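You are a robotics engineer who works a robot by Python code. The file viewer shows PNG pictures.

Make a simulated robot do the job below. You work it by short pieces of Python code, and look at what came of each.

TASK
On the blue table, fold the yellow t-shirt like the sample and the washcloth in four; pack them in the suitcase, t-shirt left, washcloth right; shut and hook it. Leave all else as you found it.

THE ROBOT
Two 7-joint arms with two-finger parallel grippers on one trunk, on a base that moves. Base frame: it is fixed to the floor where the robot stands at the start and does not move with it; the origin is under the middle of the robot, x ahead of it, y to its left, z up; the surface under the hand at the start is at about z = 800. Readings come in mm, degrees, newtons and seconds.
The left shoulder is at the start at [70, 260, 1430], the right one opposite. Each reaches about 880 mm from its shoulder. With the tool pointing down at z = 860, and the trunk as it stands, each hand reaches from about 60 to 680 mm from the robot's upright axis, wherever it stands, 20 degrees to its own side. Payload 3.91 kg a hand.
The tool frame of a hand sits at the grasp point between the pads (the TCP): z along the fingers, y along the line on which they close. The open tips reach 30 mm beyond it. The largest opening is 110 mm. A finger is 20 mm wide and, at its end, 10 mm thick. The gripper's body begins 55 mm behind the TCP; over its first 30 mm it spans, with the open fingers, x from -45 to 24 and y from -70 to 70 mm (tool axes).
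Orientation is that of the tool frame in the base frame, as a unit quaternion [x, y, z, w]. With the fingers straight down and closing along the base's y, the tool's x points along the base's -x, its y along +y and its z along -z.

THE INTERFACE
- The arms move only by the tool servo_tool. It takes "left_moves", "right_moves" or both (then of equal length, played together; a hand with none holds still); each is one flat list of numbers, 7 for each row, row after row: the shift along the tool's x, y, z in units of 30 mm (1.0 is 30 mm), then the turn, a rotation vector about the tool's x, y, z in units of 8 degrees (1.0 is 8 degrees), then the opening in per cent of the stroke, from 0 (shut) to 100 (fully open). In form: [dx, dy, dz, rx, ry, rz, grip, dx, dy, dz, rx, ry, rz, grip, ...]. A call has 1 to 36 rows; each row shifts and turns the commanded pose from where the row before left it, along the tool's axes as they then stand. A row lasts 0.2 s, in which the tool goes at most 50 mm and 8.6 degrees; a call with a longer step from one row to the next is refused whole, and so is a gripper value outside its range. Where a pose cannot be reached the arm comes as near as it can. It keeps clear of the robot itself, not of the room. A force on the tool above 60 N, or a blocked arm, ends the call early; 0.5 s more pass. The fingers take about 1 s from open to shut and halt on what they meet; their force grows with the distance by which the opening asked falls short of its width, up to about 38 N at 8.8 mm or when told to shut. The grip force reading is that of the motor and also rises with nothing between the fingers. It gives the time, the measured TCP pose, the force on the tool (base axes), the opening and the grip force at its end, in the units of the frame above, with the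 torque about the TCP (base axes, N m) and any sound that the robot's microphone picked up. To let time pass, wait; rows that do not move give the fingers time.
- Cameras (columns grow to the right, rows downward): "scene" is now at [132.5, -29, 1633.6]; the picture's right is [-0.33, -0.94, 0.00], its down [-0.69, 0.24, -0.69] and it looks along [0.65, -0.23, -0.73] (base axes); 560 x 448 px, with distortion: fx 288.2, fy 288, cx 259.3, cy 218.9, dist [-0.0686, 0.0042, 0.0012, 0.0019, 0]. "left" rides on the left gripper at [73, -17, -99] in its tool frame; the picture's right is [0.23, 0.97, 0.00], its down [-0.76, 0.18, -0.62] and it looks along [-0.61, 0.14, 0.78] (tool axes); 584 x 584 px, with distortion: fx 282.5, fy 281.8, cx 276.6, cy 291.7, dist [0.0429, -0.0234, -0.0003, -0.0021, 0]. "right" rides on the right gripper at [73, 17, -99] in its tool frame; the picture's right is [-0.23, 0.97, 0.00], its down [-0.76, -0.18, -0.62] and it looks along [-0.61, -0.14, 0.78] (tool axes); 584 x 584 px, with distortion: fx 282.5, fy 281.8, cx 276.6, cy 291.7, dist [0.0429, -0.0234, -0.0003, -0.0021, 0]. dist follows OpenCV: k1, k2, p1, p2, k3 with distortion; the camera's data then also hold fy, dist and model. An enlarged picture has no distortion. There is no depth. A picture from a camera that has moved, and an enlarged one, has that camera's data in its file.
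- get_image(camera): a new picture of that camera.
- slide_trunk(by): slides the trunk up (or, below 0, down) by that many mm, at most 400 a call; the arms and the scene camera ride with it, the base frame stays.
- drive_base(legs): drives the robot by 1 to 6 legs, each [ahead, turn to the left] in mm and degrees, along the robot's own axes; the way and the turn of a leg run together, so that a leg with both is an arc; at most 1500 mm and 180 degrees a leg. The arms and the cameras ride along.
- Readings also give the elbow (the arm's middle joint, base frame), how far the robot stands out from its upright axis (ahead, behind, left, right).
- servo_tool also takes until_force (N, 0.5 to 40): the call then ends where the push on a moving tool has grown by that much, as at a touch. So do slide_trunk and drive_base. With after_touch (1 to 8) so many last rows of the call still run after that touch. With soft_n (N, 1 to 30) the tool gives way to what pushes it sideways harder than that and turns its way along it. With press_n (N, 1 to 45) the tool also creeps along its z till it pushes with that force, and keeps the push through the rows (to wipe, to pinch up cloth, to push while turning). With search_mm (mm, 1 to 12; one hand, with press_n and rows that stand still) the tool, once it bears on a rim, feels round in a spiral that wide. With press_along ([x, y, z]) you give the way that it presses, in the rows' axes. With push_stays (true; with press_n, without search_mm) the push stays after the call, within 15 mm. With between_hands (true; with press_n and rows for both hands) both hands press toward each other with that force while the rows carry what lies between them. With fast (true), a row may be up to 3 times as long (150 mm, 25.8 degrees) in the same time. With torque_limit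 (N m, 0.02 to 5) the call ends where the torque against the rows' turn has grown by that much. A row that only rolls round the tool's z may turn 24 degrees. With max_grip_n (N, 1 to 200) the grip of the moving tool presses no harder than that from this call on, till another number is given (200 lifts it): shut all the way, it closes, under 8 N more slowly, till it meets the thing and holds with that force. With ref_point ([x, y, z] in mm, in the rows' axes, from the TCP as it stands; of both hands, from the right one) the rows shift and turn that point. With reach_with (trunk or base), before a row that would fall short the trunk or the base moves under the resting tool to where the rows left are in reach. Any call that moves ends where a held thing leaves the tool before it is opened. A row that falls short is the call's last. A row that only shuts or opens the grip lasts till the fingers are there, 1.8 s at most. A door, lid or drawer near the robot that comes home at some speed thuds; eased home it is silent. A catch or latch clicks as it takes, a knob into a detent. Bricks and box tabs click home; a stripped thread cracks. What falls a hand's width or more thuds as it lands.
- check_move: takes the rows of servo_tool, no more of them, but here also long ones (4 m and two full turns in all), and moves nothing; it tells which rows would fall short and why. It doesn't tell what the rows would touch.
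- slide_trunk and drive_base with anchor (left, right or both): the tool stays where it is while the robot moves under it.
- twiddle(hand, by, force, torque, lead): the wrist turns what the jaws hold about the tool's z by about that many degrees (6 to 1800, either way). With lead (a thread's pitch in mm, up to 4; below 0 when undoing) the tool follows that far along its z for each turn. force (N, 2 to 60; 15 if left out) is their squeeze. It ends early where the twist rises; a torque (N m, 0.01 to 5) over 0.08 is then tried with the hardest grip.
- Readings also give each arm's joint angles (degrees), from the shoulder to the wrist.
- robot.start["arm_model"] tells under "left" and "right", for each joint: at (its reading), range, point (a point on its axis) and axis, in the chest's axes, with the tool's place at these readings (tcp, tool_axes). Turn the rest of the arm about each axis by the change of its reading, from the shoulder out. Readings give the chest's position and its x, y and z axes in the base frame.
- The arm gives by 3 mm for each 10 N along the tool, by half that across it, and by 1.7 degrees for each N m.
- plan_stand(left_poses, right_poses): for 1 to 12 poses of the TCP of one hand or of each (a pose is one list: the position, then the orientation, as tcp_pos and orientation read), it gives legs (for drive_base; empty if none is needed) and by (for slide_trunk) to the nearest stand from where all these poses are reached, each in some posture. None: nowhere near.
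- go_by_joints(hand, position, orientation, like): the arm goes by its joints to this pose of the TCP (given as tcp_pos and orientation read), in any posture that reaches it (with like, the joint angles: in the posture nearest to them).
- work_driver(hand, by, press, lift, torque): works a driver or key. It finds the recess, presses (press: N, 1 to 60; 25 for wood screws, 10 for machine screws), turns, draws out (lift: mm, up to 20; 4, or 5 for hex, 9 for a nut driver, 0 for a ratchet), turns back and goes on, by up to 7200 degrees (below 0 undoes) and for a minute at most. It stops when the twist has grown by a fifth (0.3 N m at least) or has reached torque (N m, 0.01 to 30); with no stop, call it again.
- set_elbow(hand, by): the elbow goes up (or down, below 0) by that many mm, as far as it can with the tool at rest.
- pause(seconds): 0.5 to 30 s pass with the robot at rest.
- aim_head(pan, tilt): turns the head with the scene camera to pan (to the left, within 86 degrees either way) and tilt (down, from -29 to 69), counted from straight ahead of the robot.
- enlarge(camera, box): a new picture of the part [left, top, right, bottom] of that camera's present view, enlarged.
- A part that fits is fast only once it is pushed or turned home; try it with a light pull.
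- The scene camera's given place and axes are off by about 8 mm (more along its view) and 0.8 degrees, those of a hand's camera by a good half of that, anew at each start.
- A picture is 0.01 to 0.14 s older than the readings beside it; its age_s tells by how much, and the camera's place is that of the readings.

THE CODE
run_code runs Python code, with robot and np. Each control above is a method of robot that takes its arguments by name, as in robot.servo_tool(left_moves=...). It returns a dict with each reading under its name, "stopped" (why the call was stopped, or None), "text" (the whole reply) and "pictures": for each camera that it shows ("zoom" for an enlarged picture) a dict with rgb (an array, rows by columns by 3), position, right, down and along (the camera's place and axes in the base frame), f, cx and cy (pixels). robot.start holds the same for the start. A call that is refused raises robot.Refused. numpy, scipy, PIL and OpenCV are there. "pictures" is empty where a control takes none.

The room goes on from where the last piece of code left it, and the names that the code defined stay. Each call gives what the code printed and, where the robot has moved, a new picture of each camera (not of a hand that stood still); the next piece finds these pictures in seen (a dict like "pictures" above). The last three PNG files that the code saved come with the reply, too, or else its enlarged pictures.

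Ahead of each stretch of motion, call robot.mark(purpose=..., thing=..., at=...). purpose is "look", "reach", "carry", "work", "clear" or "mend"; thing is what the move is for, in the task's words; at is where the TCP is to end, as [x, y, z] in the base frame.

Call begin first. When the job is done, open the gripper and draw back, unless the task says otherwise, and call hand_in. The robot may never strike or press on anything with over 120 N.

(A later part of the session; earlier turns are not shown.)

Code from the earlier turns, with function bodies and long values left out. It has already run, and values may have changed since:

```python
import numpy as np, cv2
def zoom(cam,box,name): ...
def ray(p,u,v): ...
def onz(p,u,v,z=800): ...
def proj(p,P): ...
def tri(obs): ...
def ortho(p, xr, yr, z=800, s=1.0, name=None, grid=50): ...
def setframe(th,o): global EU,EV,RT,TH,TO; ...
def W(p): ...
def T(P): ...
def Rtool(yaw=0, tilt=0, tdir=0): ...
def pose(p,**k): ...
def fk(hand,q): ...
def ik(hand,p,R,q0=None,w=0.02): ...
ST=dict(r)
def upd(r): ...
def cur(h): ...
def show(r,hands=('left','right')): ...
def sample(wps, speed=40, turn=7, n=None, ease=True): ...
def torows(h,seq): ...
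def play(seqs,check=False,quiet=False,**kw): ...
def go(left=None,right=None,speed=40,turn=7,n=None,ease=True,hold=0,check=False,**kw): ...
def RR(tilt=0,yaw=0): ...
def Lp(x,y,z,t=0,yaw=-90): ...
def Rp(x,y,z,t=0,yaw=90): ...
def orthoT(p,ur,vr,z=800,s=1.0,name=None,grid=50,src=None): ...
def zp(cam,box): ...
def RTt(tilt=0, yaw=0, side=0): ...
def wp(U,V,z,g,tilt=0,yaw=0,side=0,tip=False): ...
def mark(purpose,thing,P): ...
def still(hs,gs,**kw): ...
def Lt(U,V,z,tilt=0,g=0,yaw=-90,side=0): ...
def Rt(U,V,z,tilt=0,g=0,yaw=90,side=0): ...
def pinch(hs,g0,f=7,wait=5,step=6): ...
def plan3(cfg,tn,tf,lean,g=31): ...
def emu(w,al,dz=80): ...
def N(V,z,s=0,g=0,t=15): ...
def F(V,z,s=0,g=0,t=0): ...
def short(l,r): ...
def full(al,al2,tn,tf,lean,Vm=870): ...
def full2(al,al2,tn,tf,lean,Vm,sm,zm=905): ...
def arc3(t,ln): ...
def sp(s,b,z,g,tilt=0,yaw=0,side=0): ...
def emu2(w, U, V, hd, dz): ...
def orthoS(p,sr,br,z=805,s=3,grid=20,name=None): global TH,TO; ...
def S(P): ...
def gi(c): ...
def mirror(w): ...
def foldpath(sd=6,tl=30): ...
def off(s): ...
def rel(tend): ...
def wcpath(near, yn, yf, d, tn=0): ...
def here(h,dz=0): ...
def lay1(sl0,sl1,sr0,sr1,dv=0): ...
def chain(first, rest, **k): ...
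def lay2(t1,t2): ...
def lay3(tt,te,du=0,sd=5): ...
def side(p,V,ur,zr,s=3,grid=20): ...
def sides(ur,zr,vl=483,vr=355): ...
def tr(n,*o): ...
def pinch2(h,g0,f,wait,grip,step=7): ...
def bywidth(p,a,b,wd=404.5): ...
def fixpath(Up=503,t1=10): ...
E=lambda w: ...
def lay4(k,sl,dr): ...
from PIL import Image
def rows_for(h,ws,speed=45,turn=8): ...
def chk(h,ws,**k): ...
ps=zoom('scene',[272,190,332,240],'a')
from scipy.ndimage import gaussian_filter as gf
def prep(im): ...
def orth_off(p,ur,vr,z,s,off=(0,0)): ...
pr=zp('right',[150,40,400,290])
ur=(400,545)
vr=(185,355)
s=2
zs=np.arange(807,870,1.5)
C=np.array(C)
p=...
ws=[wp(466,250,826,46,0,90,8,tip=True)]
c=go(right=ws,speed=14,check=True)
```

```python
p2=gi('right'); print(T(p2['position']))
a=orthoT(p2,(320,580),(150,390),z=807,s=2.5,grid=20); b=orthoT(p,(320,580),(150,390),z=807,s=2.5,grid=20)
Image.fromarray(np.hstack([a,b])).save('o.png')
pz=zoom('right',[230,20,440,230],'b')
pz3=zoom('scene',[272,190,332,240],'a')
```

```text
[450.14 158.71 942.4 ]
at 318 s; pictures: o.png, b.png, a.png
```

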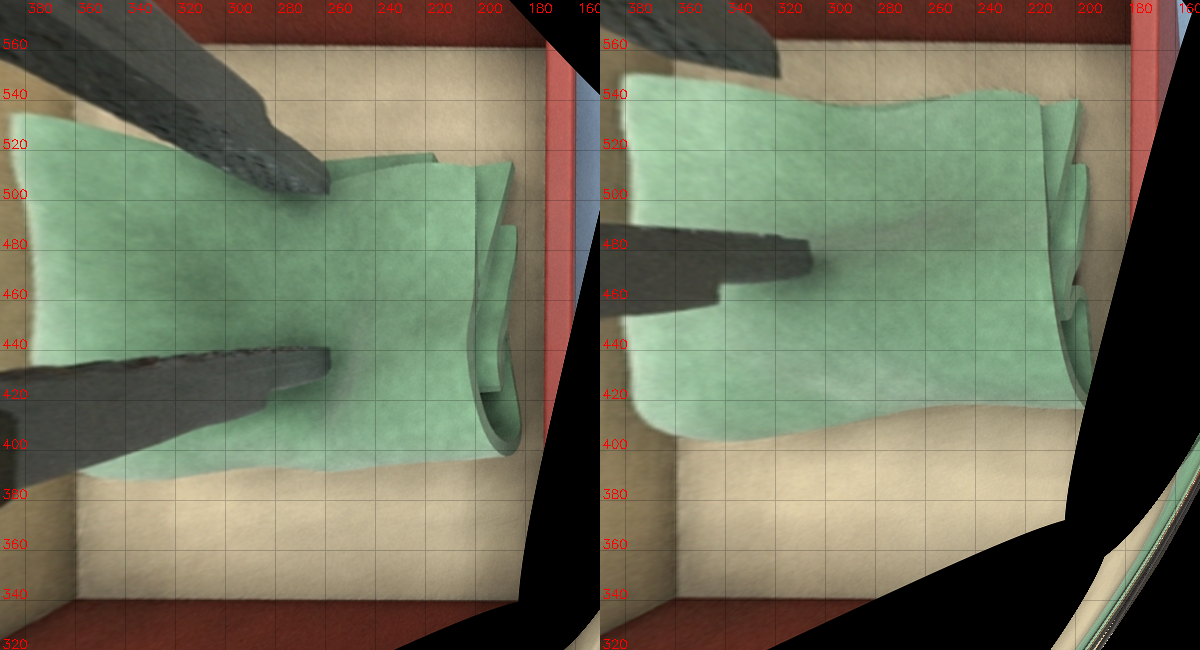

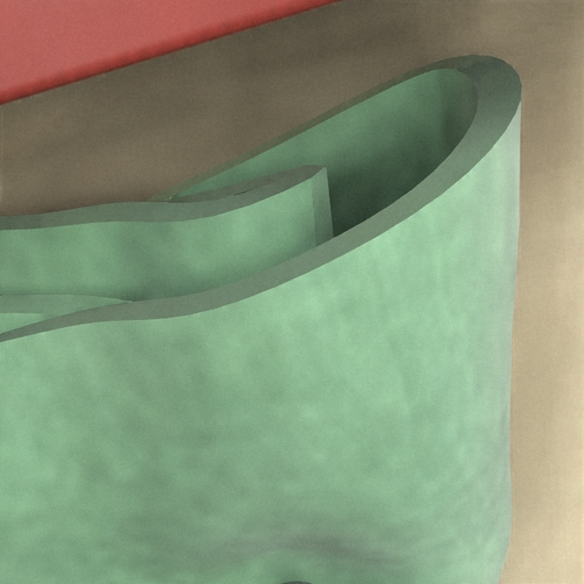

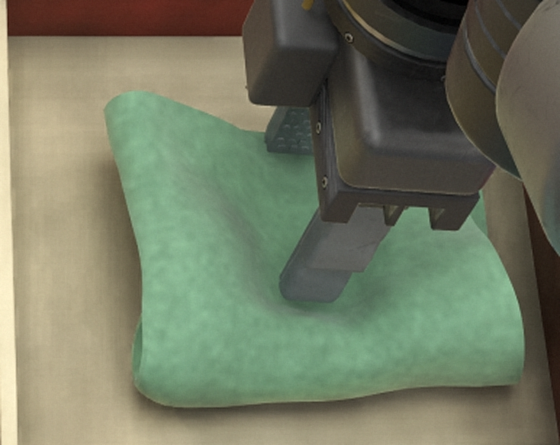

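```python
ws=[wp(466,250,846,46,2,90,8,tip=True),wp(473,250,848,0,7,90,8,tip=True)]
sq=sample({'right':ws},12,7,None,False)
sq['right']+= [sq['right'][-1]]
c=play(sq,check=True)
if 'every row' in c['text']:
    mark('mend','washcloth',wp(477,250,822,0,8,90,8,tip=True)[0])
    r=play(sq)
    r=go(right=[wp(477,250,822,0,8,90,8,tip=True)],speed=12)
```

```text
4 rows: every row is in reach
t 320.2 stopped: None
right T [468.32 246.37 875.6 ] z [ 0.13  0.13 -0.98] y [-0.99  0.01 -0.13] F [-0.16 -0.27 -0.5 ] gap 20.4 gf 0.1 q [28.1, -6.5, -0.4, 57.9, -8.6, -78.4, -79.1] elb [ 138.55  192.01 1113.  ]
["right joints allow a turn about the tool's z of: [70.0, -240.0]"] chest [-131.21  414.52 1429.5 ]
t 321.4 stopped: None
right T [472.89 245.73 852.2 ] z [ 0.14  0.14 -0.98] y [-0.99  0.02 -0.13] F [-0.71  0.04  1.5 ] gap 0.0 gf 16.2 q [29.8, -6.1, -0.3, 50.5, -8.3, -72.2, -79.3] elb [ 148.35  190.   1119.  ]
["right joints allow a turn about the tool's z of: [70.0, -240.0]"] chest [-131.28  414.6  1429.6 ]
at 321 s; pictures: scene, right
```

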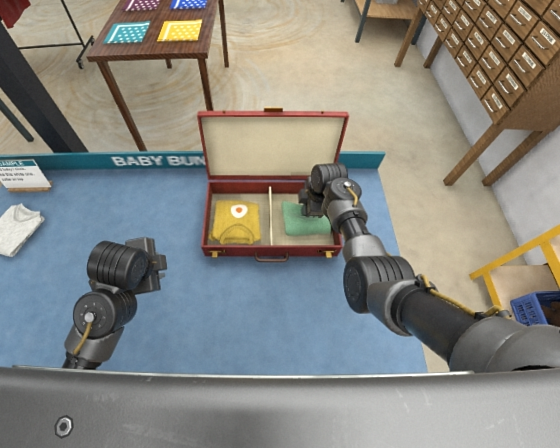

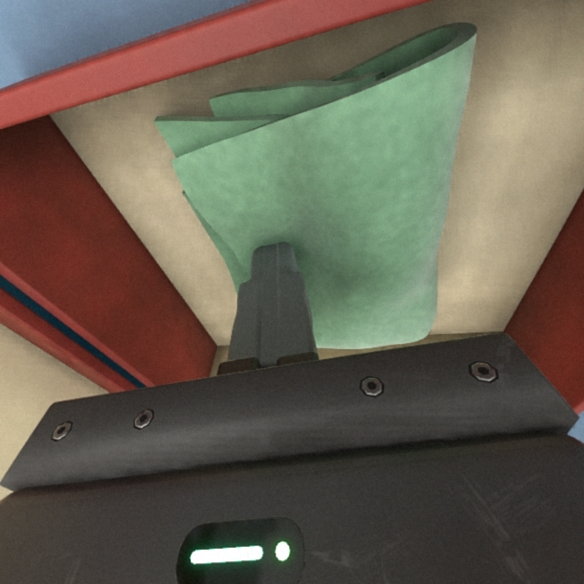

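```python
ws=[wp(509,250,822,0,8,90,8,tip=True)]
sq=sample({'right':ws},6,7,None,True)
P0,R0=cur('right')
sq['right']=[(P0,R0,0)]*2+sq['right']
c=play(sq,check=True)
if 'every row' in c['text']:
    mark('mend','washcloth',ws[0][0])
    r=play(sq,press_n=4)
    p3=gi('right')
    orthoT(p3,(340,580),(150,390),z=815,s=3,grid=20,name='o')
```

```text
9 rows: every row is in reach
t 323.8 stopped: None
right T [504.89 245.48 851.2 ] z [ 0.14  0.14 -0.98] y [-0.99  0.02 -0.14] F [-0.71  0.04  1.7 ] gap 0.0 gf 15.6 q [38.3, -5.8, -0.2, 35.2, -7.7, -64.8, -80.2] elb [ 192.09  185.83 1153.  ]
["right joints allow a turn about the tool's z of: [310.0, -130.0]"] chest [-131.71  414.48 1429.5 ]
at 324 s; pictures: scene, right, o.png
```

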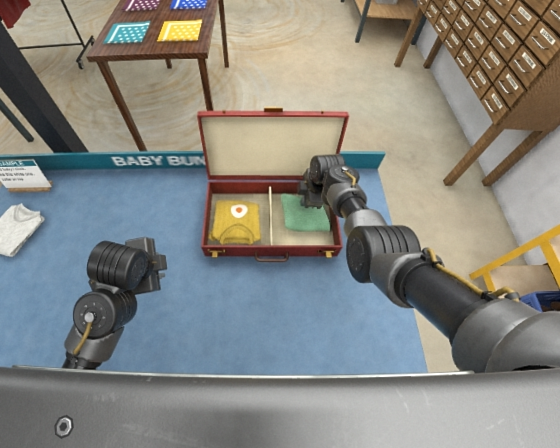

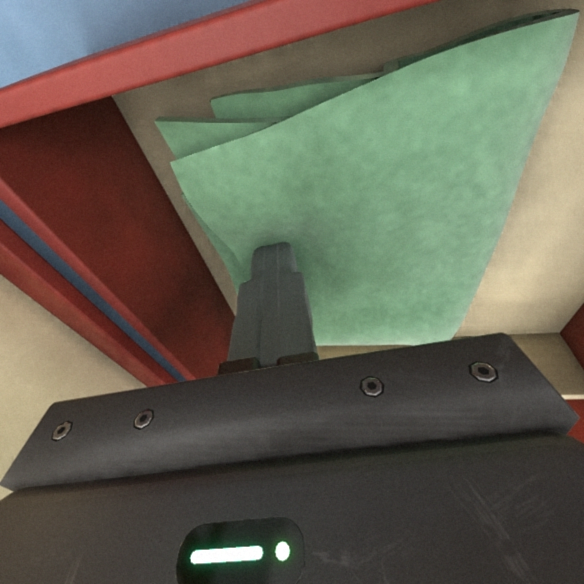

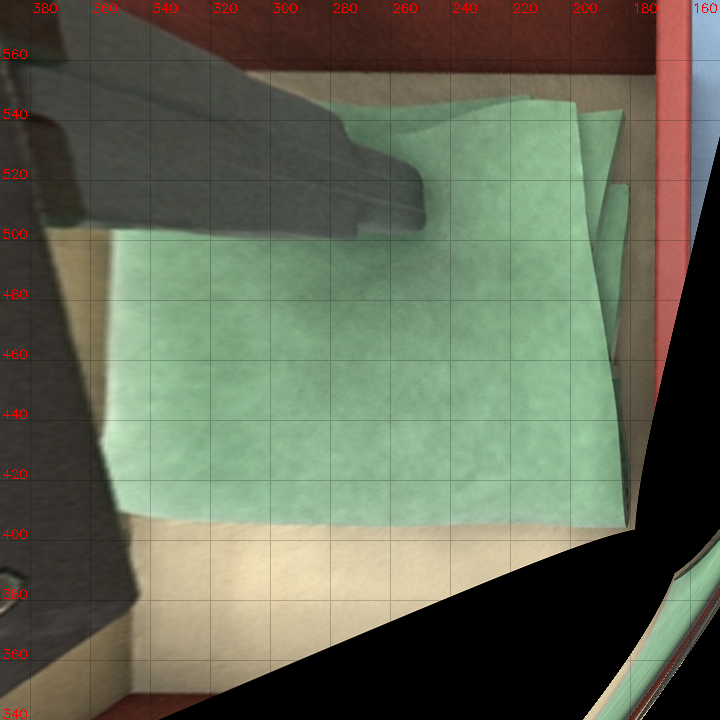

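```python
pz=zoom('right',[320,0,480,160],'b')
pz3=zoom('scene',[272,185,335,240],'a')
```

```text
at 324 s; pictures: b.png, a.png
```

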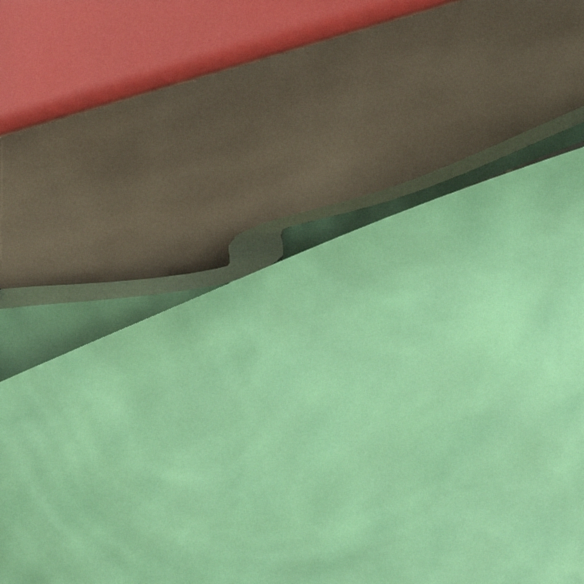

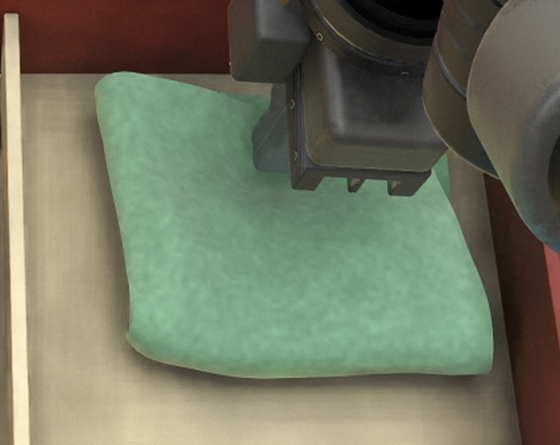

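```python
pt=zoom('scene',[250,95,300,135],'a')
ph=zoom('scene',[195,232,245,272],'b')
pl=gi('left')
for n,P in dict(tab=[618,355,1115],hookL=[328,495,852],hinge=[569,552,873]).items(): print(n,proj(pl,W(P)))
pc=zoom('left',[235,245,315,325],'c')
```

```text
tab [466.51 530.84]
hookL [259.98 308.39]
hinge [427.99 300.06]
at 324 s; pictures: a.png, b.png, c.png
```

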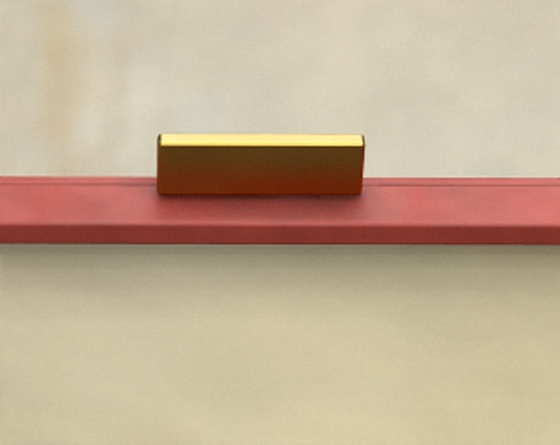

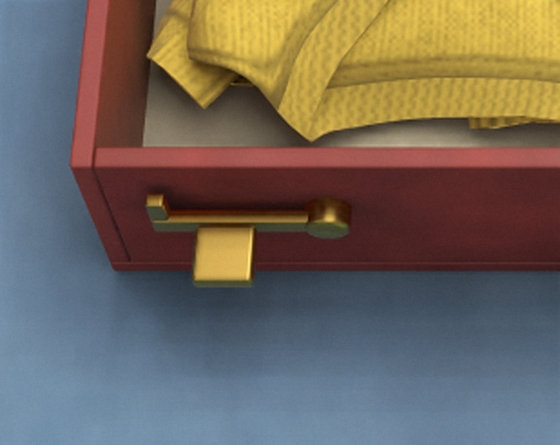

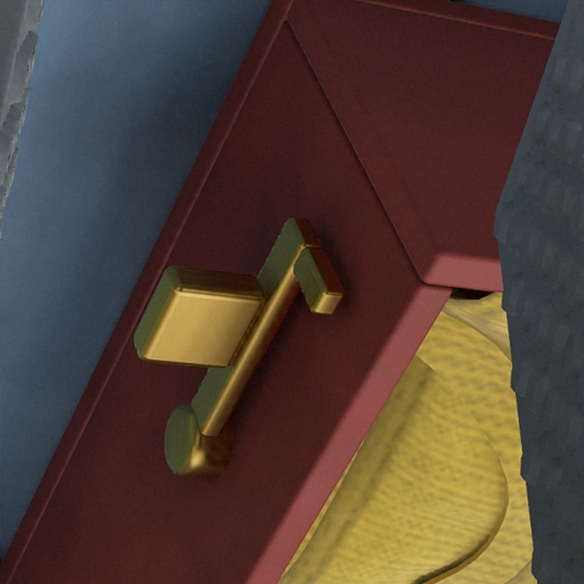

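```python
HG=np.array([570.,874.]); 
def lidpt(th,r,n,H=None):
    H=HG if H is None else H
    a=np.radians(th); er=np.array([-np.cos(a),np.sin(a)]); en=np.array([np.sin(a),np.cos(a)])
    return H+r*er+n*en
def lidwp(th,t,g,r=239,n=16,V=354,yaw=90,side=0):
    q=lidpt(th,r,n); return wp(q[0],V,q[1],g,t,yaw,side,tip=True)
print(lidpt(100,247,16),lidpt(0,247,16))
am=robot.start['arm_model']['right']; print(am.keys() if isinstance(am,dict) else type(am)); print(am)
def arc(t0,t1,ths=(100,80,60,40,20,0)): return [lidwp(th,t0+(t1-t0)*(100-th)/100,8) for th in ths]
pre=[wp(510,250,860,10,10,90,5,tip=True),wp(520,290,1000,20,15,90,0,tip=True),wp(560,340,1135,20,10,90,0,tip=True)]
for t0,t1 in [(0,75),(10,70),(5,60)]:
    print(t0,t1,chk('right',pre+arc(t0,t1),speed=46,turn=8))
```

```text
[ 628.65 1114.47] [323. 890.]
dict_keys(['at', 'range', 'point', 'axis', 'slides', 'tcp', 'tool_axes'])
{'at': [22.09, 1.59, 4.11, 75.75, -0.52, -97.88, -3.91], 'range': [[-66.0, 170.0], [-23.0, 147.0], [-147.0, 147.0], [2.0, 144.0], [-84.0, 84.0], [-115.0, 115.0], [-172.0, 172.0]], 'point': [[69.8, -187.7, 0.1], [69.8, -260.1, 0.1], [112.5, -263.2, -105.0], [240.7, -272.8, -338.7], [474.1, -290.8, -337.5], [550.8, -296.1, -326.8], [550.8, -296.1, -381.8]], 'axis': [[0.0, -1.0, 0.0001], [-0.9266, 0.0, -0.3762], [0.376, -0.0279, -0.9262], [-0.0769, -0.997, -0.0012], [0.1371, -0.0094, -0.9905], [-0.068, -0.9977, 0.0], [0.0004, -0.0001, -1.0]], 'slides': [False, False, False, False, False, False, False], 'tcp': [550.8, -296.1, -516.8], 'tool_axes': [[-1.0, -0.0002, -0.0004], [-0.0002, 1.0, -0.0001], [0.0004, -0.0001, -1.0]]}
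0 75 (23, 'right hand would fall short: row 11 (row 11: the arm is stretched; short by 29.0 mm and 4.0 degrees; another posture of the arm reaches the last pose)')
10 70 (23, 'right hand would fall short: row 11 (row 11: the arm is stretched; short by 5.0 mm and 0.0 degrees; another posture of the arm reaches the last pose)')
5 60 (23, 'right hand would fall short: row 11 (row 11: the arm is stretched; short by 20.0 mm and 1.0 degrees; another posture of the arm reaches the last pose)')
at 324 s; pictures: scene
```

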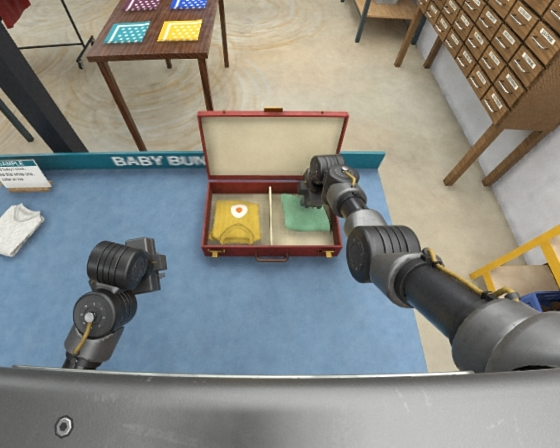

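```python
def hookwps(h,t=55,Ut=318):
    s=1 if h=='left' else -1; V0=495 if h=='left' else 220
    out=[]
    for ph in (-20,20,60,95):
        a=np.radians(ph); out.append(wp(Ut,V0+s*(28*np.cos(a)+10),852+28*np.sin(a)-16,0,t,-90*s,0,tip=True))
    return out
for U,V,hd,dz in [(-131,414,-1,0),(-90,414,-1,0),(-75,414,-1,0),(-90,414,-1,-60),(-100,414,5,0)]:
    e=lambda ws:[emu2(w,U,V,hd,dz) for w in ws]
    print((U,V,hd,dz))
    print('  lid',chk('right',e(pre+arc(-3,75)+[wp(280,300,870,0,62,90,0,tip=True)]+hookwps('right')),speed=47,turn=8.3))
    print('  hookL',chk('left',e([wp(280,560,860,0,50,-90,0,tip=True)]+hookwps('left')),speed=47,turn=8.3))
```

```text
(-131, 414, -1, 0)
  lid (32, 'right hand would fall short: row 11, 12, 29, 30 (row 11: the arm is stretched; short by 16.0 mm and 2.0 degrees; another posture of the arm reaches the last pose)')
  hookL (7, 'every row is in reach')
(-90, 414, -1, 0)
  lid (33, 'right hand would fall short: row 31 (row 31: joint 3, 5 at its end (1 is at the shoulder); short by 13.0 mm and 1.0 degrees; another posture of the arm reaches the last pose)')
  hookL (7, 'every row is in reach')
(-75, 414, -1, 0)
  lid (33, 'right hand would fall short: row 9, 10, 31 (row 9: joint 6 at its end (1 is at the shoulder); short by 8.0 mm and 0.0 degrees; another posture of the arm reaches the last pose)')
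  hookL (7, 'every row is in reach')
(-90, 414, -1, -60)
  lid (34, 'right hand would fall short: row 9, 10, 11, 31, 32 (row 9: joint 6 at its end (1 is at the shoulder); short by 24.0 mm and 1.0 degrees; another posture of the arm reaches the last pose)')
  hookL (7, 'every row is in reach')
(-100, 414, 5, 0)
  lid (34, 'right hand would fall short: row 10, 32 (row 10: joint 6 at its end (1 is at the shoulder); short by 25.0 mm and 1.0 degrees; another posture of the arm reaches the last pose)')
  hookL (7, 'every row is in reach')
at 324 s; pictures: scene
```

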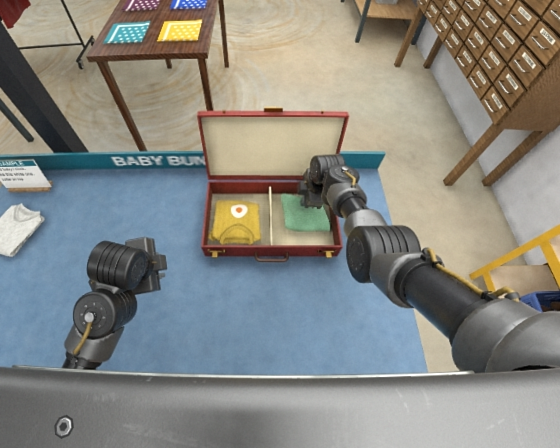

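```python
pa=zoom('scene',[203,190,275,255],'a')
pb=zoom('scene',[0,195,72,265],'b')
a=orthoT(pa,(325,560),(355,575),z=825,s=2.5,grid=20)
Image.fromarray(a).save('c.png')
```

```text
at 324 s; pictures: a.png, b.png, c.png
```

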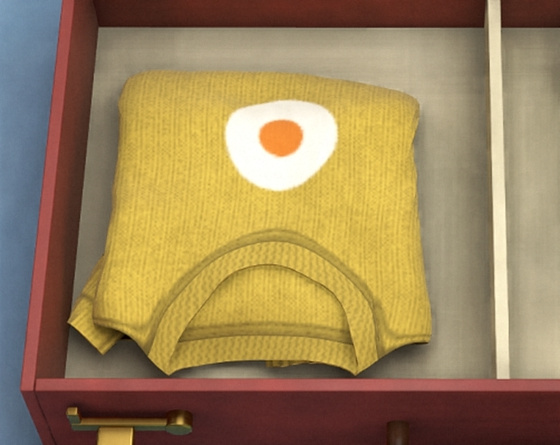

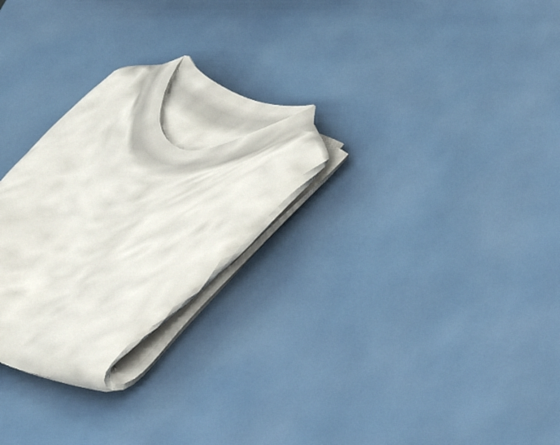

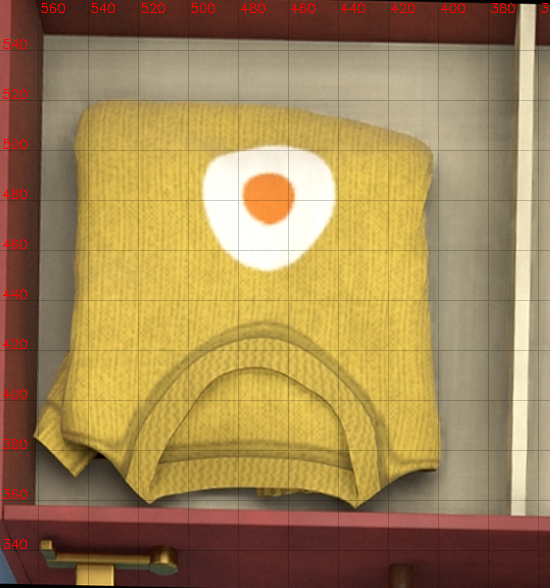

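```python
ws=[wp(513,250,822,0,8,90,8,tip=True),wp(513,252,860,4,10,90,6,tip=True),wp(515,290,1000,22,16,90,0,tip=True),wp(570,350,1132,22,12,90,0,tip=True)]
c=go(right=ws,speed=42,check=True)
sq=chain({'right':[wp(512,250,821.8,0,8,90,8,tip=True),wp(515,250,822,0,8,90,8,tip=True)]},{'right':ws[1:]},speed=42,turn=7)
c=play(sq,check=True)
if 'every row' in c['text']:
    mark('reach','suitcase lid',ws[-1][0])
    r=play(sq)
    pA=gi('right')
    uv=proj(pA,W([626,354,1112])); print(uv)
    pAz=zoom('right',[int(uv[0]-90),int(uv[1]-90),int(uv[0]+90),int(uv[1]+90)],'a')
    ps=zoom('scene',[195,170,350,270],'b')
```

```text
10 rows: every row is in reach
12 rows: every row is in reach
t 326.7 stopped: None
right T [ 564.97  350.97 1160.3 ] z [ 0.21 -0.   -0.98] y [-0.98  0.   -0.21] F [-0.31 -0.41 -0.5 ] gap 24.8 gf 0.1 q [54.8, -14.5, -13.6, 59.0, -3.9, -103.8, -67.4] elb [ 250.38  248.22 1244.  ]
["right joints allow a turn about the tool's z of: [40.0, -180.0]"] chest [-131.22  414.38 1429.5 ]
[201.98 247.9 ]
at 327 s; pictures: scene, right, a.png, b.png
```

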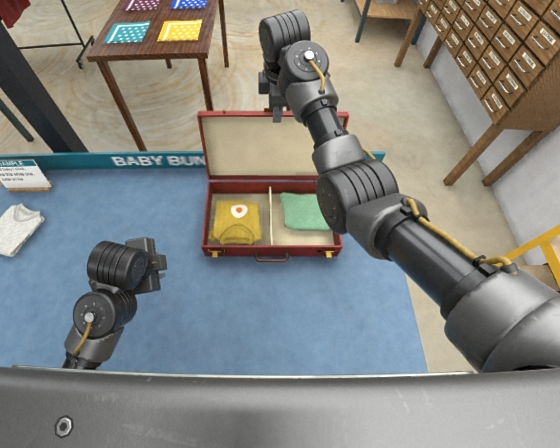

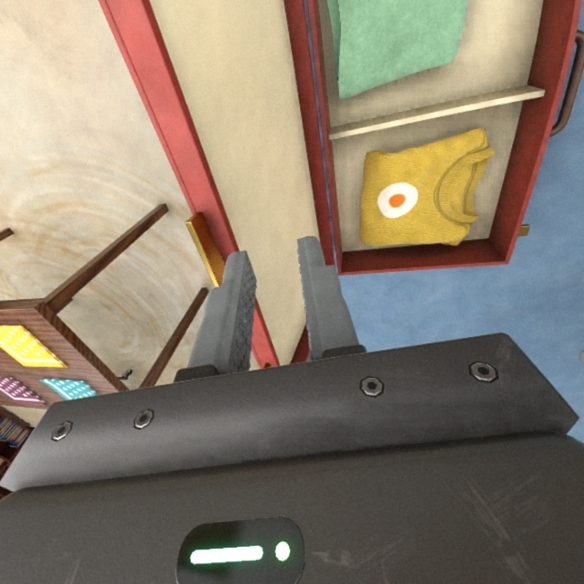

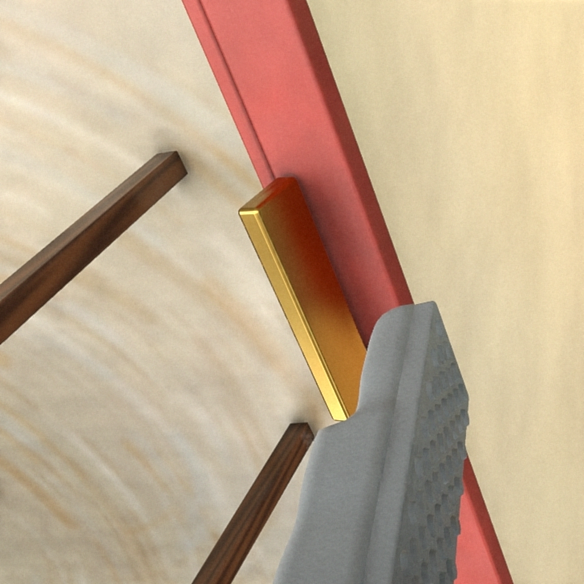

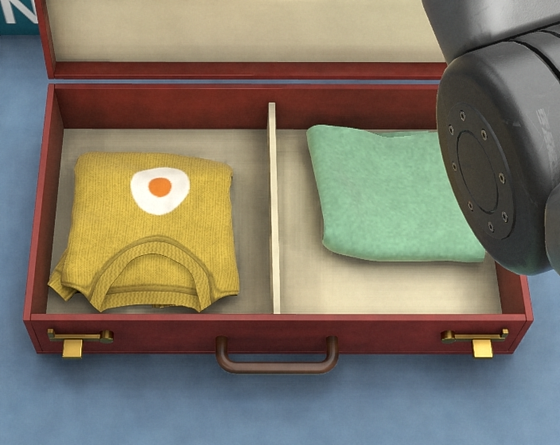

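```python
pAh=zoom('right',[295,215,375,295],'a')
pAf=zoom('right',[470,205,550,285],'b')
# tab corners: scene zoom pt vs right zoom pAz
tr('tab tip inner right',(pt,363,147),(pAz,258,209))
tr('tab base inner right',(pt,361,195),(pAz,296,177))
tr('tab tip outer left',(pt,160,134),(pAz,333,421))
tr('tab tip outer right',(pt,364,135),(pAz,239,209))
for z in (1105,1110,1115,1120):
    a=T(onz(pAz,239,209,z));b=T(onz(pAz,333,421,z));print(z,a,b,np.linalg.norm(a-b))
```

```text
tab tip inner right [ 629.04  337.88 1103.65] [1.9 1.9]
tab base inner right [ 626.39  337.64 1091.18] [1.7 1.7]
tab tip outer left [ 631.07  387.57 1107.24] [2.2 2.2]
tab tip outer right [ 632.94  337.33 1103.95] [1.8 1.8]
1105 [ 634.    338.32 1105.  ] [ 635.13  391.36 1105.  ] 53.04625095511812
1110 [ 630.42  336.26 1110.  ] [ 631.51  387.5  1110.  ] 51.25535794515454
1115 [ 626.84  334.2  1115.  ] [ 627.89  383.65 1115.  ] 49.464464935191145
1120 [ 623.26  332.13 1120.  ] [ 624.27  379.8  1120.  ] 47.67357192522758
at 327 s; pictures: a.png, b.png
```

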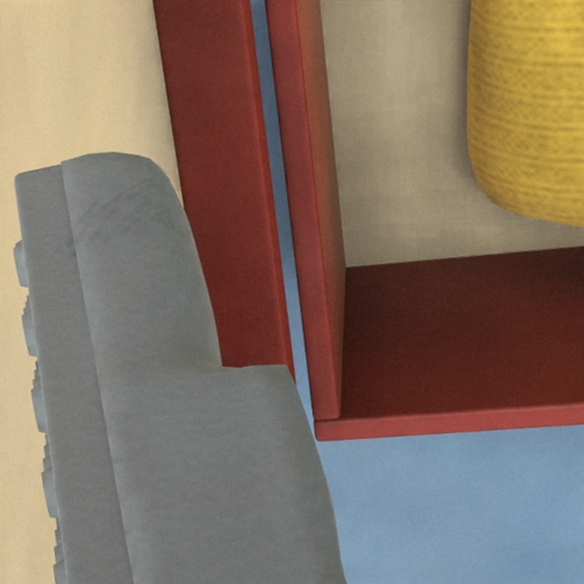

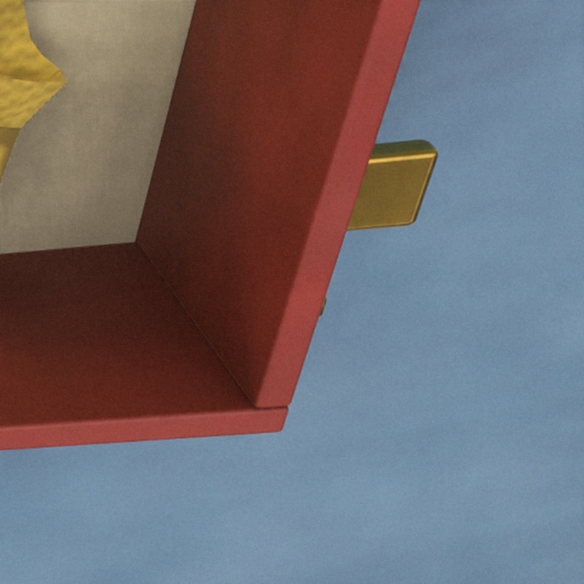

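```python
mark('reach','suitcase lid',W([605,350,1160]))
r=upd(robot.drive_base(legs=[[40,0]])); show(r)
pB=gi('right')
uv=proj(pB,W([629,360,1108])); print(uv)
pBz=zoom('right',[int(uv[0]-90),int(uv[1]-90),int(uv[0]+90),int(uv[1]+90)],'a')
```

```text
t 328.3 stopped: None
left T [278.07 639.49 979.8 ] z [ 0.34 -0.   -0.94] y [0.93 0.18 0.34] F [ 0.12 -0.29  0.  ] gap 33.7 gf 0.1 q [-11.1, 13.8, -19.0, 129.0, 10.9, -95.6, -66.4] elb [ -56.62  753.69 1061.  ]
right T [ 603.67  350.09 1160.9 ] z [ 0.21  0.   -0.98] y [-0.98  0.   -0.21] F [-0.02 -0.28  0.  ] gap 24.8 gf 0.1 q [54.7, -14.5, -13.6, 59.1, -3.9, -103.8, -67.4] elb [ 290.74  247.88 1244.  ]
[] chest [ -92.87  413.59 1429.5 ]
[259.42 248.09]
at 328 s; pictures: scene, right, left, a.png
```

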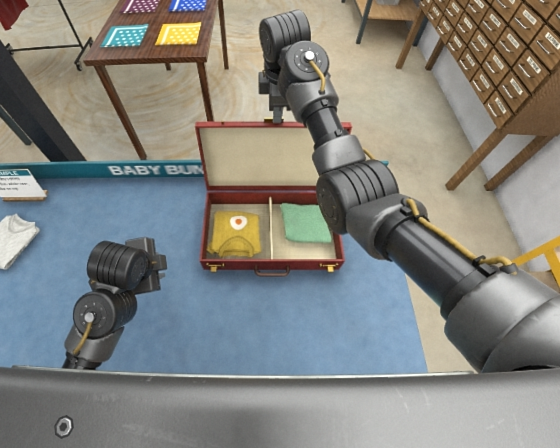

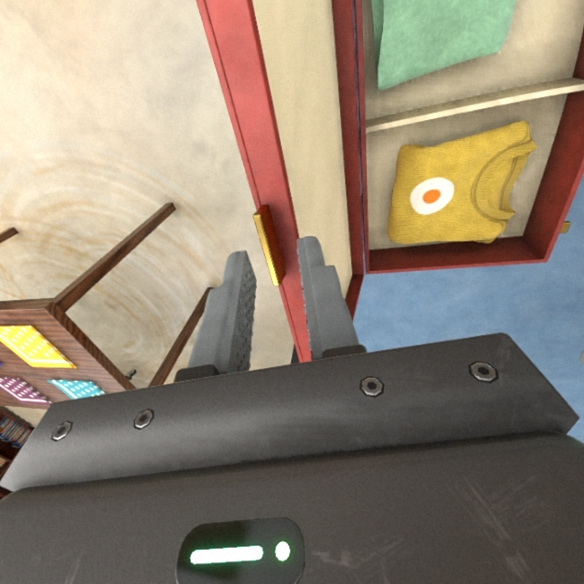

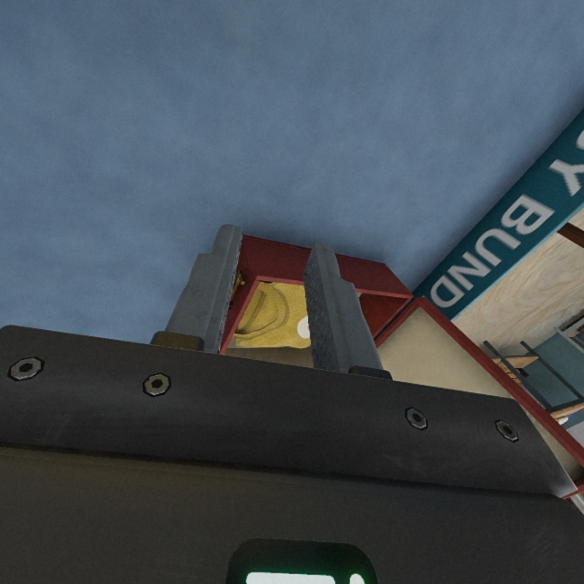

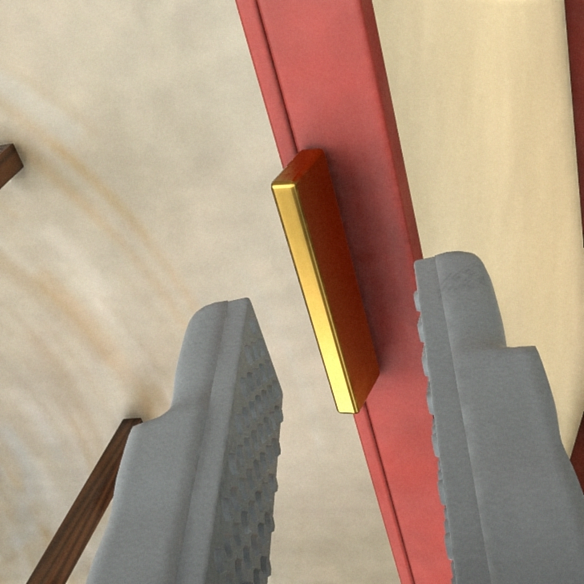

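```python
a=tr('tip outer right',(pAz,239,209),(pBz,272,185))
b=tr('tip inner right',(pAz,258,209),(pBz,296,184))
c=tr('tip outer left',(pAz,333,421),(pBz,338,412))
d=tr('base inner right',(pAz,296,177),(pBz,325,149))
print(np.linalg.norm(a-c),b-d)
P,R=cur('right'); g=ST['right_finger_gap']
for x in (10,-10):
    for y in (-g/2,g/2): print(x,y,proj(pBz,P+R.apply([x,y,30])))
uv=proj(pB,W([569,560,873])); print(uv)
pBh=zoom('right',[int(uv[0]-40),int(uv[1]-40),int(uv[0]+40),int(uv[1]+40)],'a')
pBf=zoom('right',[504,200,584,280],'b')
pLh=zoom('left',[380,260,460,340],'c')
```

```text
tip outer right [ 619.07  330.16 1126.08] [0.5 0.5]
tip inner right [ 614.71  330.03 1127.38] [0.4 0.4]
tip outer left [ 618.93  374.37 1127.62] [0.4 0.4]
base inner right [ 612.67  329.9  1115.97] [0.3 0.3]
44.24022298673265 [ 2.04  0.13 11.41]
10 -12.4 [258.42 265.98]
10 12.4 [415.18 232.9 ]
-10 -12.4 [292.27 369.32]
-10 12.4 [437.33 341.28]
[364.23 273.36]
at 328 s; pictures: a.png, b.png, c.png
```

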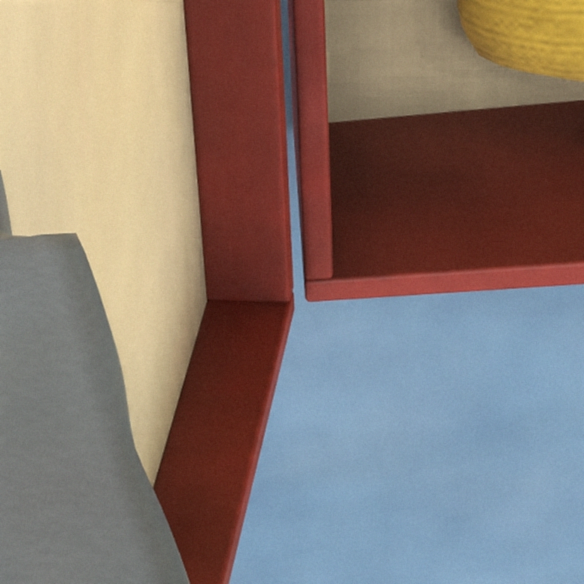

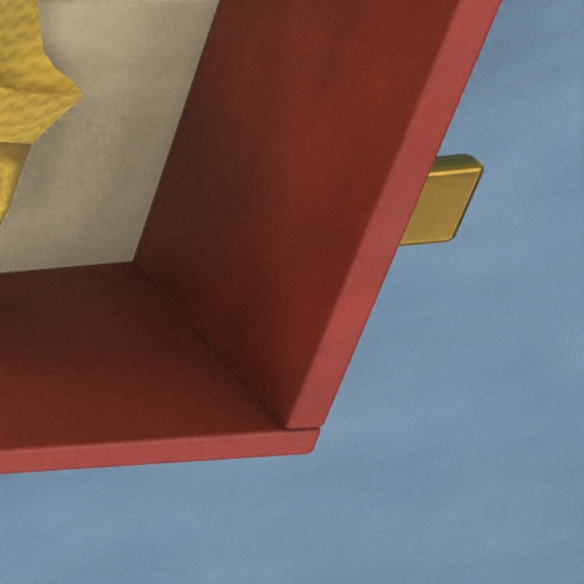

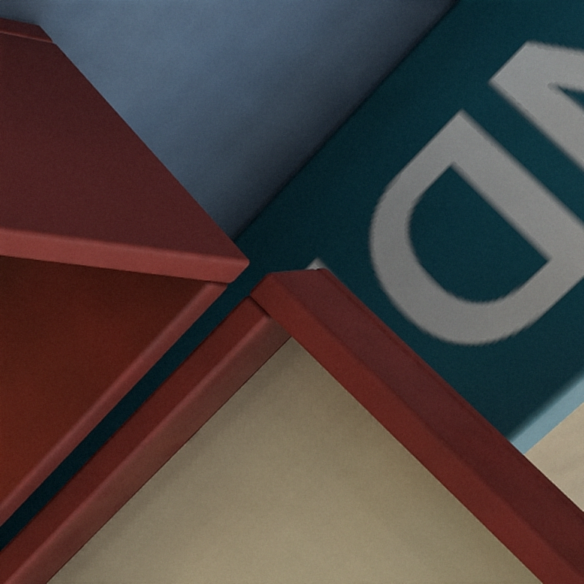

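```python
for n,(p1,a1,p2_,a2,z) in dict(backleft=(pAh,(317,440),pBh,(307,301),873),frontleft=(pAf,(282,432),pBf,(312,454),873),floorFL=(pAf,(136,242),pBf,(134,261),807),floorBL=(pAh,(345,267),pBh,(329,123),807)).items():
    A=T(onz(p1,*a1,z));B=T(onz(p2_,*a2,z));print(n,A,B,B-A)
print(T(pA['position']),T(pB['position']))
pf=zoom('right',[215,225,335,345],'a')
```

```text
backleft [570.32 560.9  873.  ] [566.54 561.94 873.  ] [-3.78  1.04  0.  ]
frontleft [340.45 560.77 873.  ] [336.27 561.24 873.  ] [-4.18  0.47  0.  ]
floorFL [345.28 557.33 807.  ] [341.05 557.55 807.  ] [-4.22  0.22  0.  ]
floorBL [565.84 557.55 807.  ] [559.53 558.35 807.  ] [-6.31  0.8   0.  ]
[ 527.94  277.22 1253.1 ] [ 566.43  276.29 1253.6 ]
at 328 s; pictures: a.png
```

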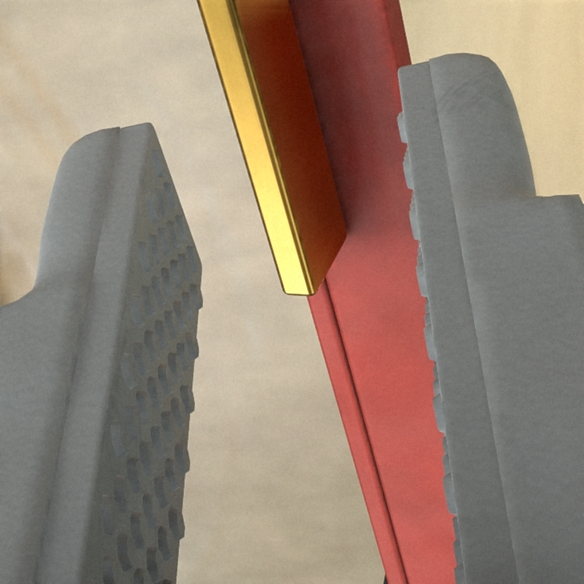

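```python
from scipy.optimize import least_squares
def shifted(p,d):
    q=dict(p); q['position']=list(np.array(p['position'])+d); return q
P,R=cur('right'); g=ST['right_finger_gap']
obs=[([10,-g/2-1,30],(150,123)),([-10,-g/2-1,30],(201,262)),([10,g/2+1,30],(400,68))]
def res(x): 
    q=shifted(pf,R.apply([x[0],x[1],x[2]]))
    return np.concatenate([proj(q,P+R.apply(a))-b for a,b in obs]+[[ (np.dot(x,[-0.61,-0.14,0.78])+2)*3 ]])
s=least_squares(res,[0,0,0]); print(s.x,np.round(s.fun,1)); DC=s.x
dW=R.apply(DC); dA=dW+RT@np.array([-4.1,0.6,0])
A_=shifted(pAz,dA);B_=shifted(pBz,dW)
a=tr('tip outer right',(A_,239,209),(B_,272,185))
b=tr('tip inner right',(A_,258,209),(B_,296,184))
c=tr('tip outer left',(A_,333,421),(B_,338,412))
d=tr('base inner right',(A_,296,177),(B_,325,149))
print(np.linalg.norm(a-c),b-d,a-b)
Bh=shifted(pBh,dW);Bf=shifted(pBf,dW)
for z in (870,873,876): print(z,T(onz(Bh,307,301,z)),T(onz(Bf,312,454,z)),T(onz(Bh,293,303,z+8)))
# rim edges in the lid's front plane
def onplane(p,u,v,P0,nrm):
    o,dd=ray(p,u,v); return o+dd*((P0-o)@nrm)/(dd@nrm)
er=RT@np.array([np.sin(np.radians(10)),0,np.cos(np.radians(10))])
for n,uv in dict(parting=(387,150),outer=(279,150),parting2=(366,20),outer2=(241,20)).items(): print(n,T(onplane(B_,*uv,W(d),er)))
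```

```text
[4.28 1.88 0.6 ] [ 0.6 -4.2  0.4  5.2 -0.9 -0.6 -1.2]
tip outer right [ 623.12  332.01 1111.21] [0.3 0.3]
tip inner right [ 618.28  331.86 1112.66] [0.3 0.3]
tip outer left [ 623.02  381.14 1112.81] [0.2 0.2]
base inner right [ 615.99  331.69 1100.08] [0.1 0.1]
49.14826474234527 [ 2.29  0.17 12.59] [ 4.84  0.16 -1.45]
870 [564.81 559.18 870.  ] [333.32 558.47 870.  ] [567.72 553.49 878.  ]
873 [564.81 556.93 873.  ] [335.13 556.23 873.  ] [567.7  551.23 881.  ]
876 [564.81 554.68 876.  ] [336.95 553.98 876.  ] [567.67 548.98 884.  ]
parting [ 604.4   332.78 1102.12]
outer [ 625.14  331.36 1098.46]
parting2 [ 603.23  311.13 1102.32]
outer2 [ 625.19  308.44 1098.45]
at 328 s; pictures: none, as the robot has not moved
```

```python
HG=np.array([564.,873.])
def LW(th,t,g,r=237,n=14.2,V=355): return lidwp(th,t,g,r,n,V)
ws=[LW(100,1,20,255),LW(100,-2,20,240)]
c=go(right=ws,speed=12,turn=4,check=True)
print(chk('right',ws+[LW(100,-2,7,237),LW(90,1,7),LW(80,8,7),LW(60,26,7),LW(40,44,7),LW(20,61,7),LW(0,76,7)],speed=30,turn=6))
if 'every row' in c['text']:
    mark('reach','suitcase lid',ws[-1][0])
    r=go(right=ws,speed=12,turn=4)
    pC=zoom('right',[215,170,335,290],'a')
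```

```text
6 rows: right hand would fall short: row 6 (row 6: the arm is stretched; short by 4.0 mm and 1.0 degrees; the last pose is in reach with the trunk moved by -50.0 mm; with reach_with the robot looks for a place from which the rows are in reach)
(18, 'every row is in reach')
at 328 s; pictures: scene
```

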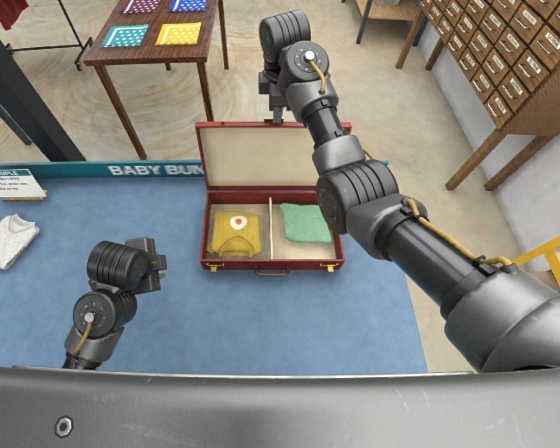

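```python
ws=[LW(100,4,20,256),LW(100,2,18,241)]
c=go(right=ws,speed=12,turn=4,check=True)
if 'every row' in c['text']:
    mark('reach','suitcase lid',ws[-1][0])
    r=go(right=ws,speed=12,turn=4)
    pC=zoom('right',[215,170,335,290],'a')
```

```text
5 rows: every row is in reach
t 330.0 stopped: None
right T [ 619.64  355.28 1137.1 ] z [ 0.03  0.   -1.  ] y [-1.    0.   -0.03] F [-0.16 -0.27 -0.4 ] gap 18.8 gf 0.0 q [66.0, -16.8, -7.5, 31.7, -3.1, -96.9, -69.4] elb [ 318.34  258.94 1311.  ]
["right joints allow a turn about the tool's z of: [270.0, -130.0]"] chest [ -91.31  413.64 1429.5 ]
at 330 s; pictures: scene, right, a.png
```

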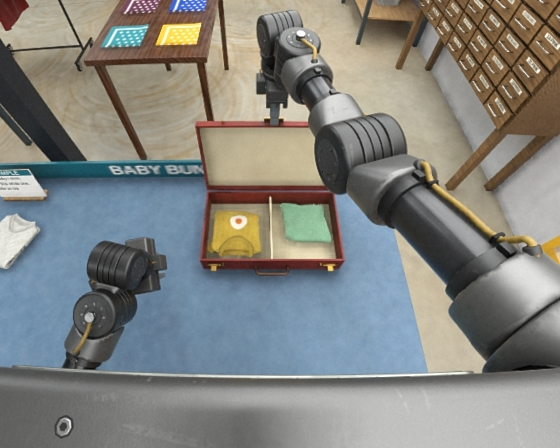

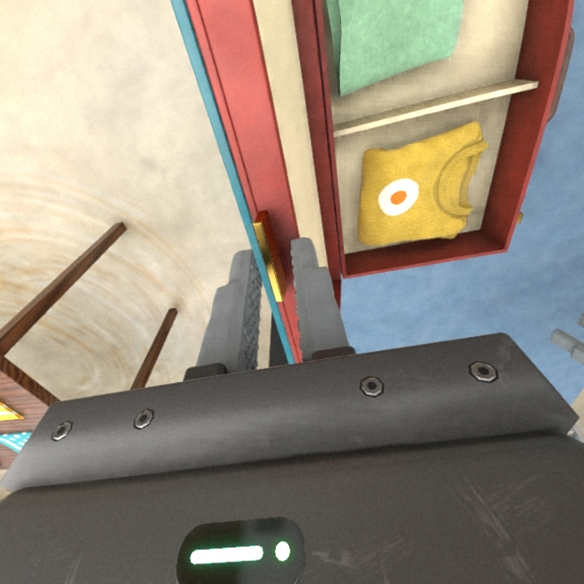

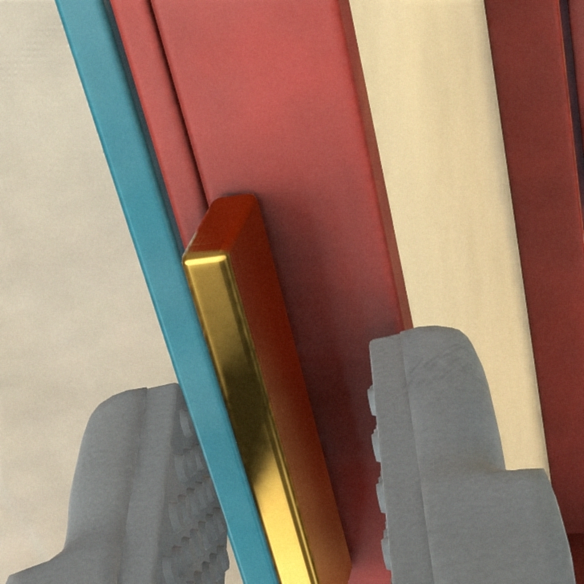

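```python
def cor(p,h='right',R=None):
    R=cur(h)[1] if R is None else R
    return shifted(p,R.apply(DC))
C_=cor(pC)
a=tr('tip outer right',(C_,184,262),(B_,272,185))
b=tr('tip inner right',(C_,228,259),(B_,296,184))
d=tr('base inner right',(C_,256,195),(B_,325,149))
P,R=cur('right'); print(T(P+R.apply([0,0,30])))
def rn(q,th): 
    a=np.radians(th); v=np.array([q[0],q[2]])-HG; return v@np.array([-np.cos(a),np.sin(a)]),v@np.array([np.sin(a),np.cos(a)])
print(rn(a,100),rn(b,100),rn(d,100),rn(T(P+R.apply([0,0,30])),100))
print(T(P+R.apply([0,0,30])), [proj(C_,P+R.apply([10,y,30])) for y in (-10.4,10.4)])
```

```text
tip outer right [ 629.49  338.36 1095.65] [0.6 0.6]
tip inner right [ 624.65  338.83 1095.9 ] [0.5 0.5]
base inner right [ 622.24  338.48 1081.24] [0.6 0.6]
[ 620.64  355.29 1107.12]
(np.float64(230.6352936954175), np.float64(25.835064546573207)) (np.float64(230.0439814150559), np.float64(21.020150524222288)) (np.float64(215.19129067596973), np.float64(21.19475901163889)) (np.float64(240.39451190885427), np.float64(15.122114220730435))
[ 620.64  355.29 1107.12] [array([178.53, 379.32]), array([371.93, 339.39])]
at 330 s; pictures: none, as the robot has not moved
```

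```python
pC2=zoom('right',[215,195,335,315],'a')
ps=zoom('scene',[252,100,302,140],'b')
uv=proj(cor(gi('right')),W([564.8,557,873])); print(uv)
pCh=zoom('right',[int(uv[0]-30),int(uv[1]-30),int(uv[0]+30),int(uv[1]+30)],'c')
print(proj(cor(pCh),W([564.8,557,873])))
```

```text
[345.33 279.64]
[295.99 298.37]
at 330 s; pictures: a.png, b.png, c.png
```

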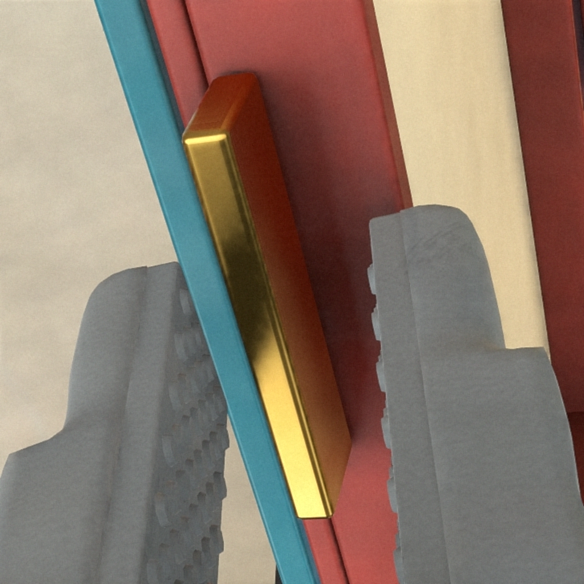

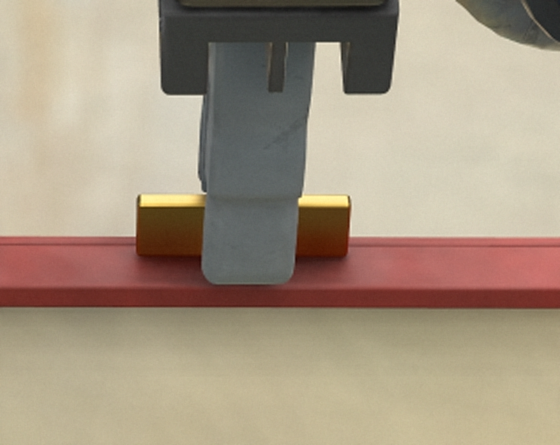

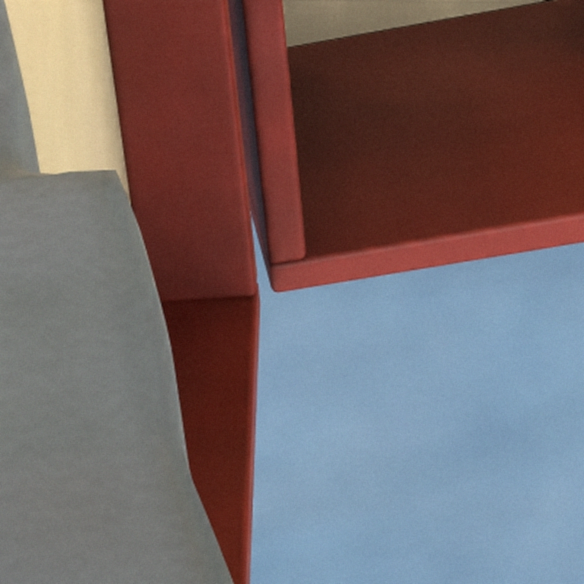

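```python
HG=np.array([567.3,873.])
def tsch(th): return float(np.interp(th,[0,20,40,60,80,90,100],[76,60,43,26,9,4,2]))
def arcrows(ths,g=7.3,r=237,n=14.2): return [LW(th,tsch(th),g,r,n) for th in ths]
rows=[LW(99.5,2,7.3,237)]*4
ths=[98.5,96.5,93.5,90,86,82,78,74,70,66.5,64,62.5]
c=play({'right':rows+arcrows(ths)},check=True)
if 'every row' in c['text']:
    mark('work','suitcase lid',LW(0,76,7)[0])
    r=play({'right':rows[:2]},max_grip_n=10)
    pD=zoom('right',[215,195,335,315],'a')
```

```text
16 rows: every row is in reach
t 330.8 stopped: None
right T [ 620.12  355.04 1134.2 ] z [ 0.03  0.   -1.  ] y [-1.   -0.   -0.03] F [0.6  0.53 0.3 ] gap 9.8 gf 0.2 q [66.0, -16.8, -7.5, 31.0, -3.3, -96.3, -69.6] elb [ 318.34  258.94 1311.  ]
["right joints allow a turn about the tool's z of: [270.0, -130.0]"] chest [ -91.16  413.77 1429.5 ]
at 331 s; pictures: scene, right, a.png
```

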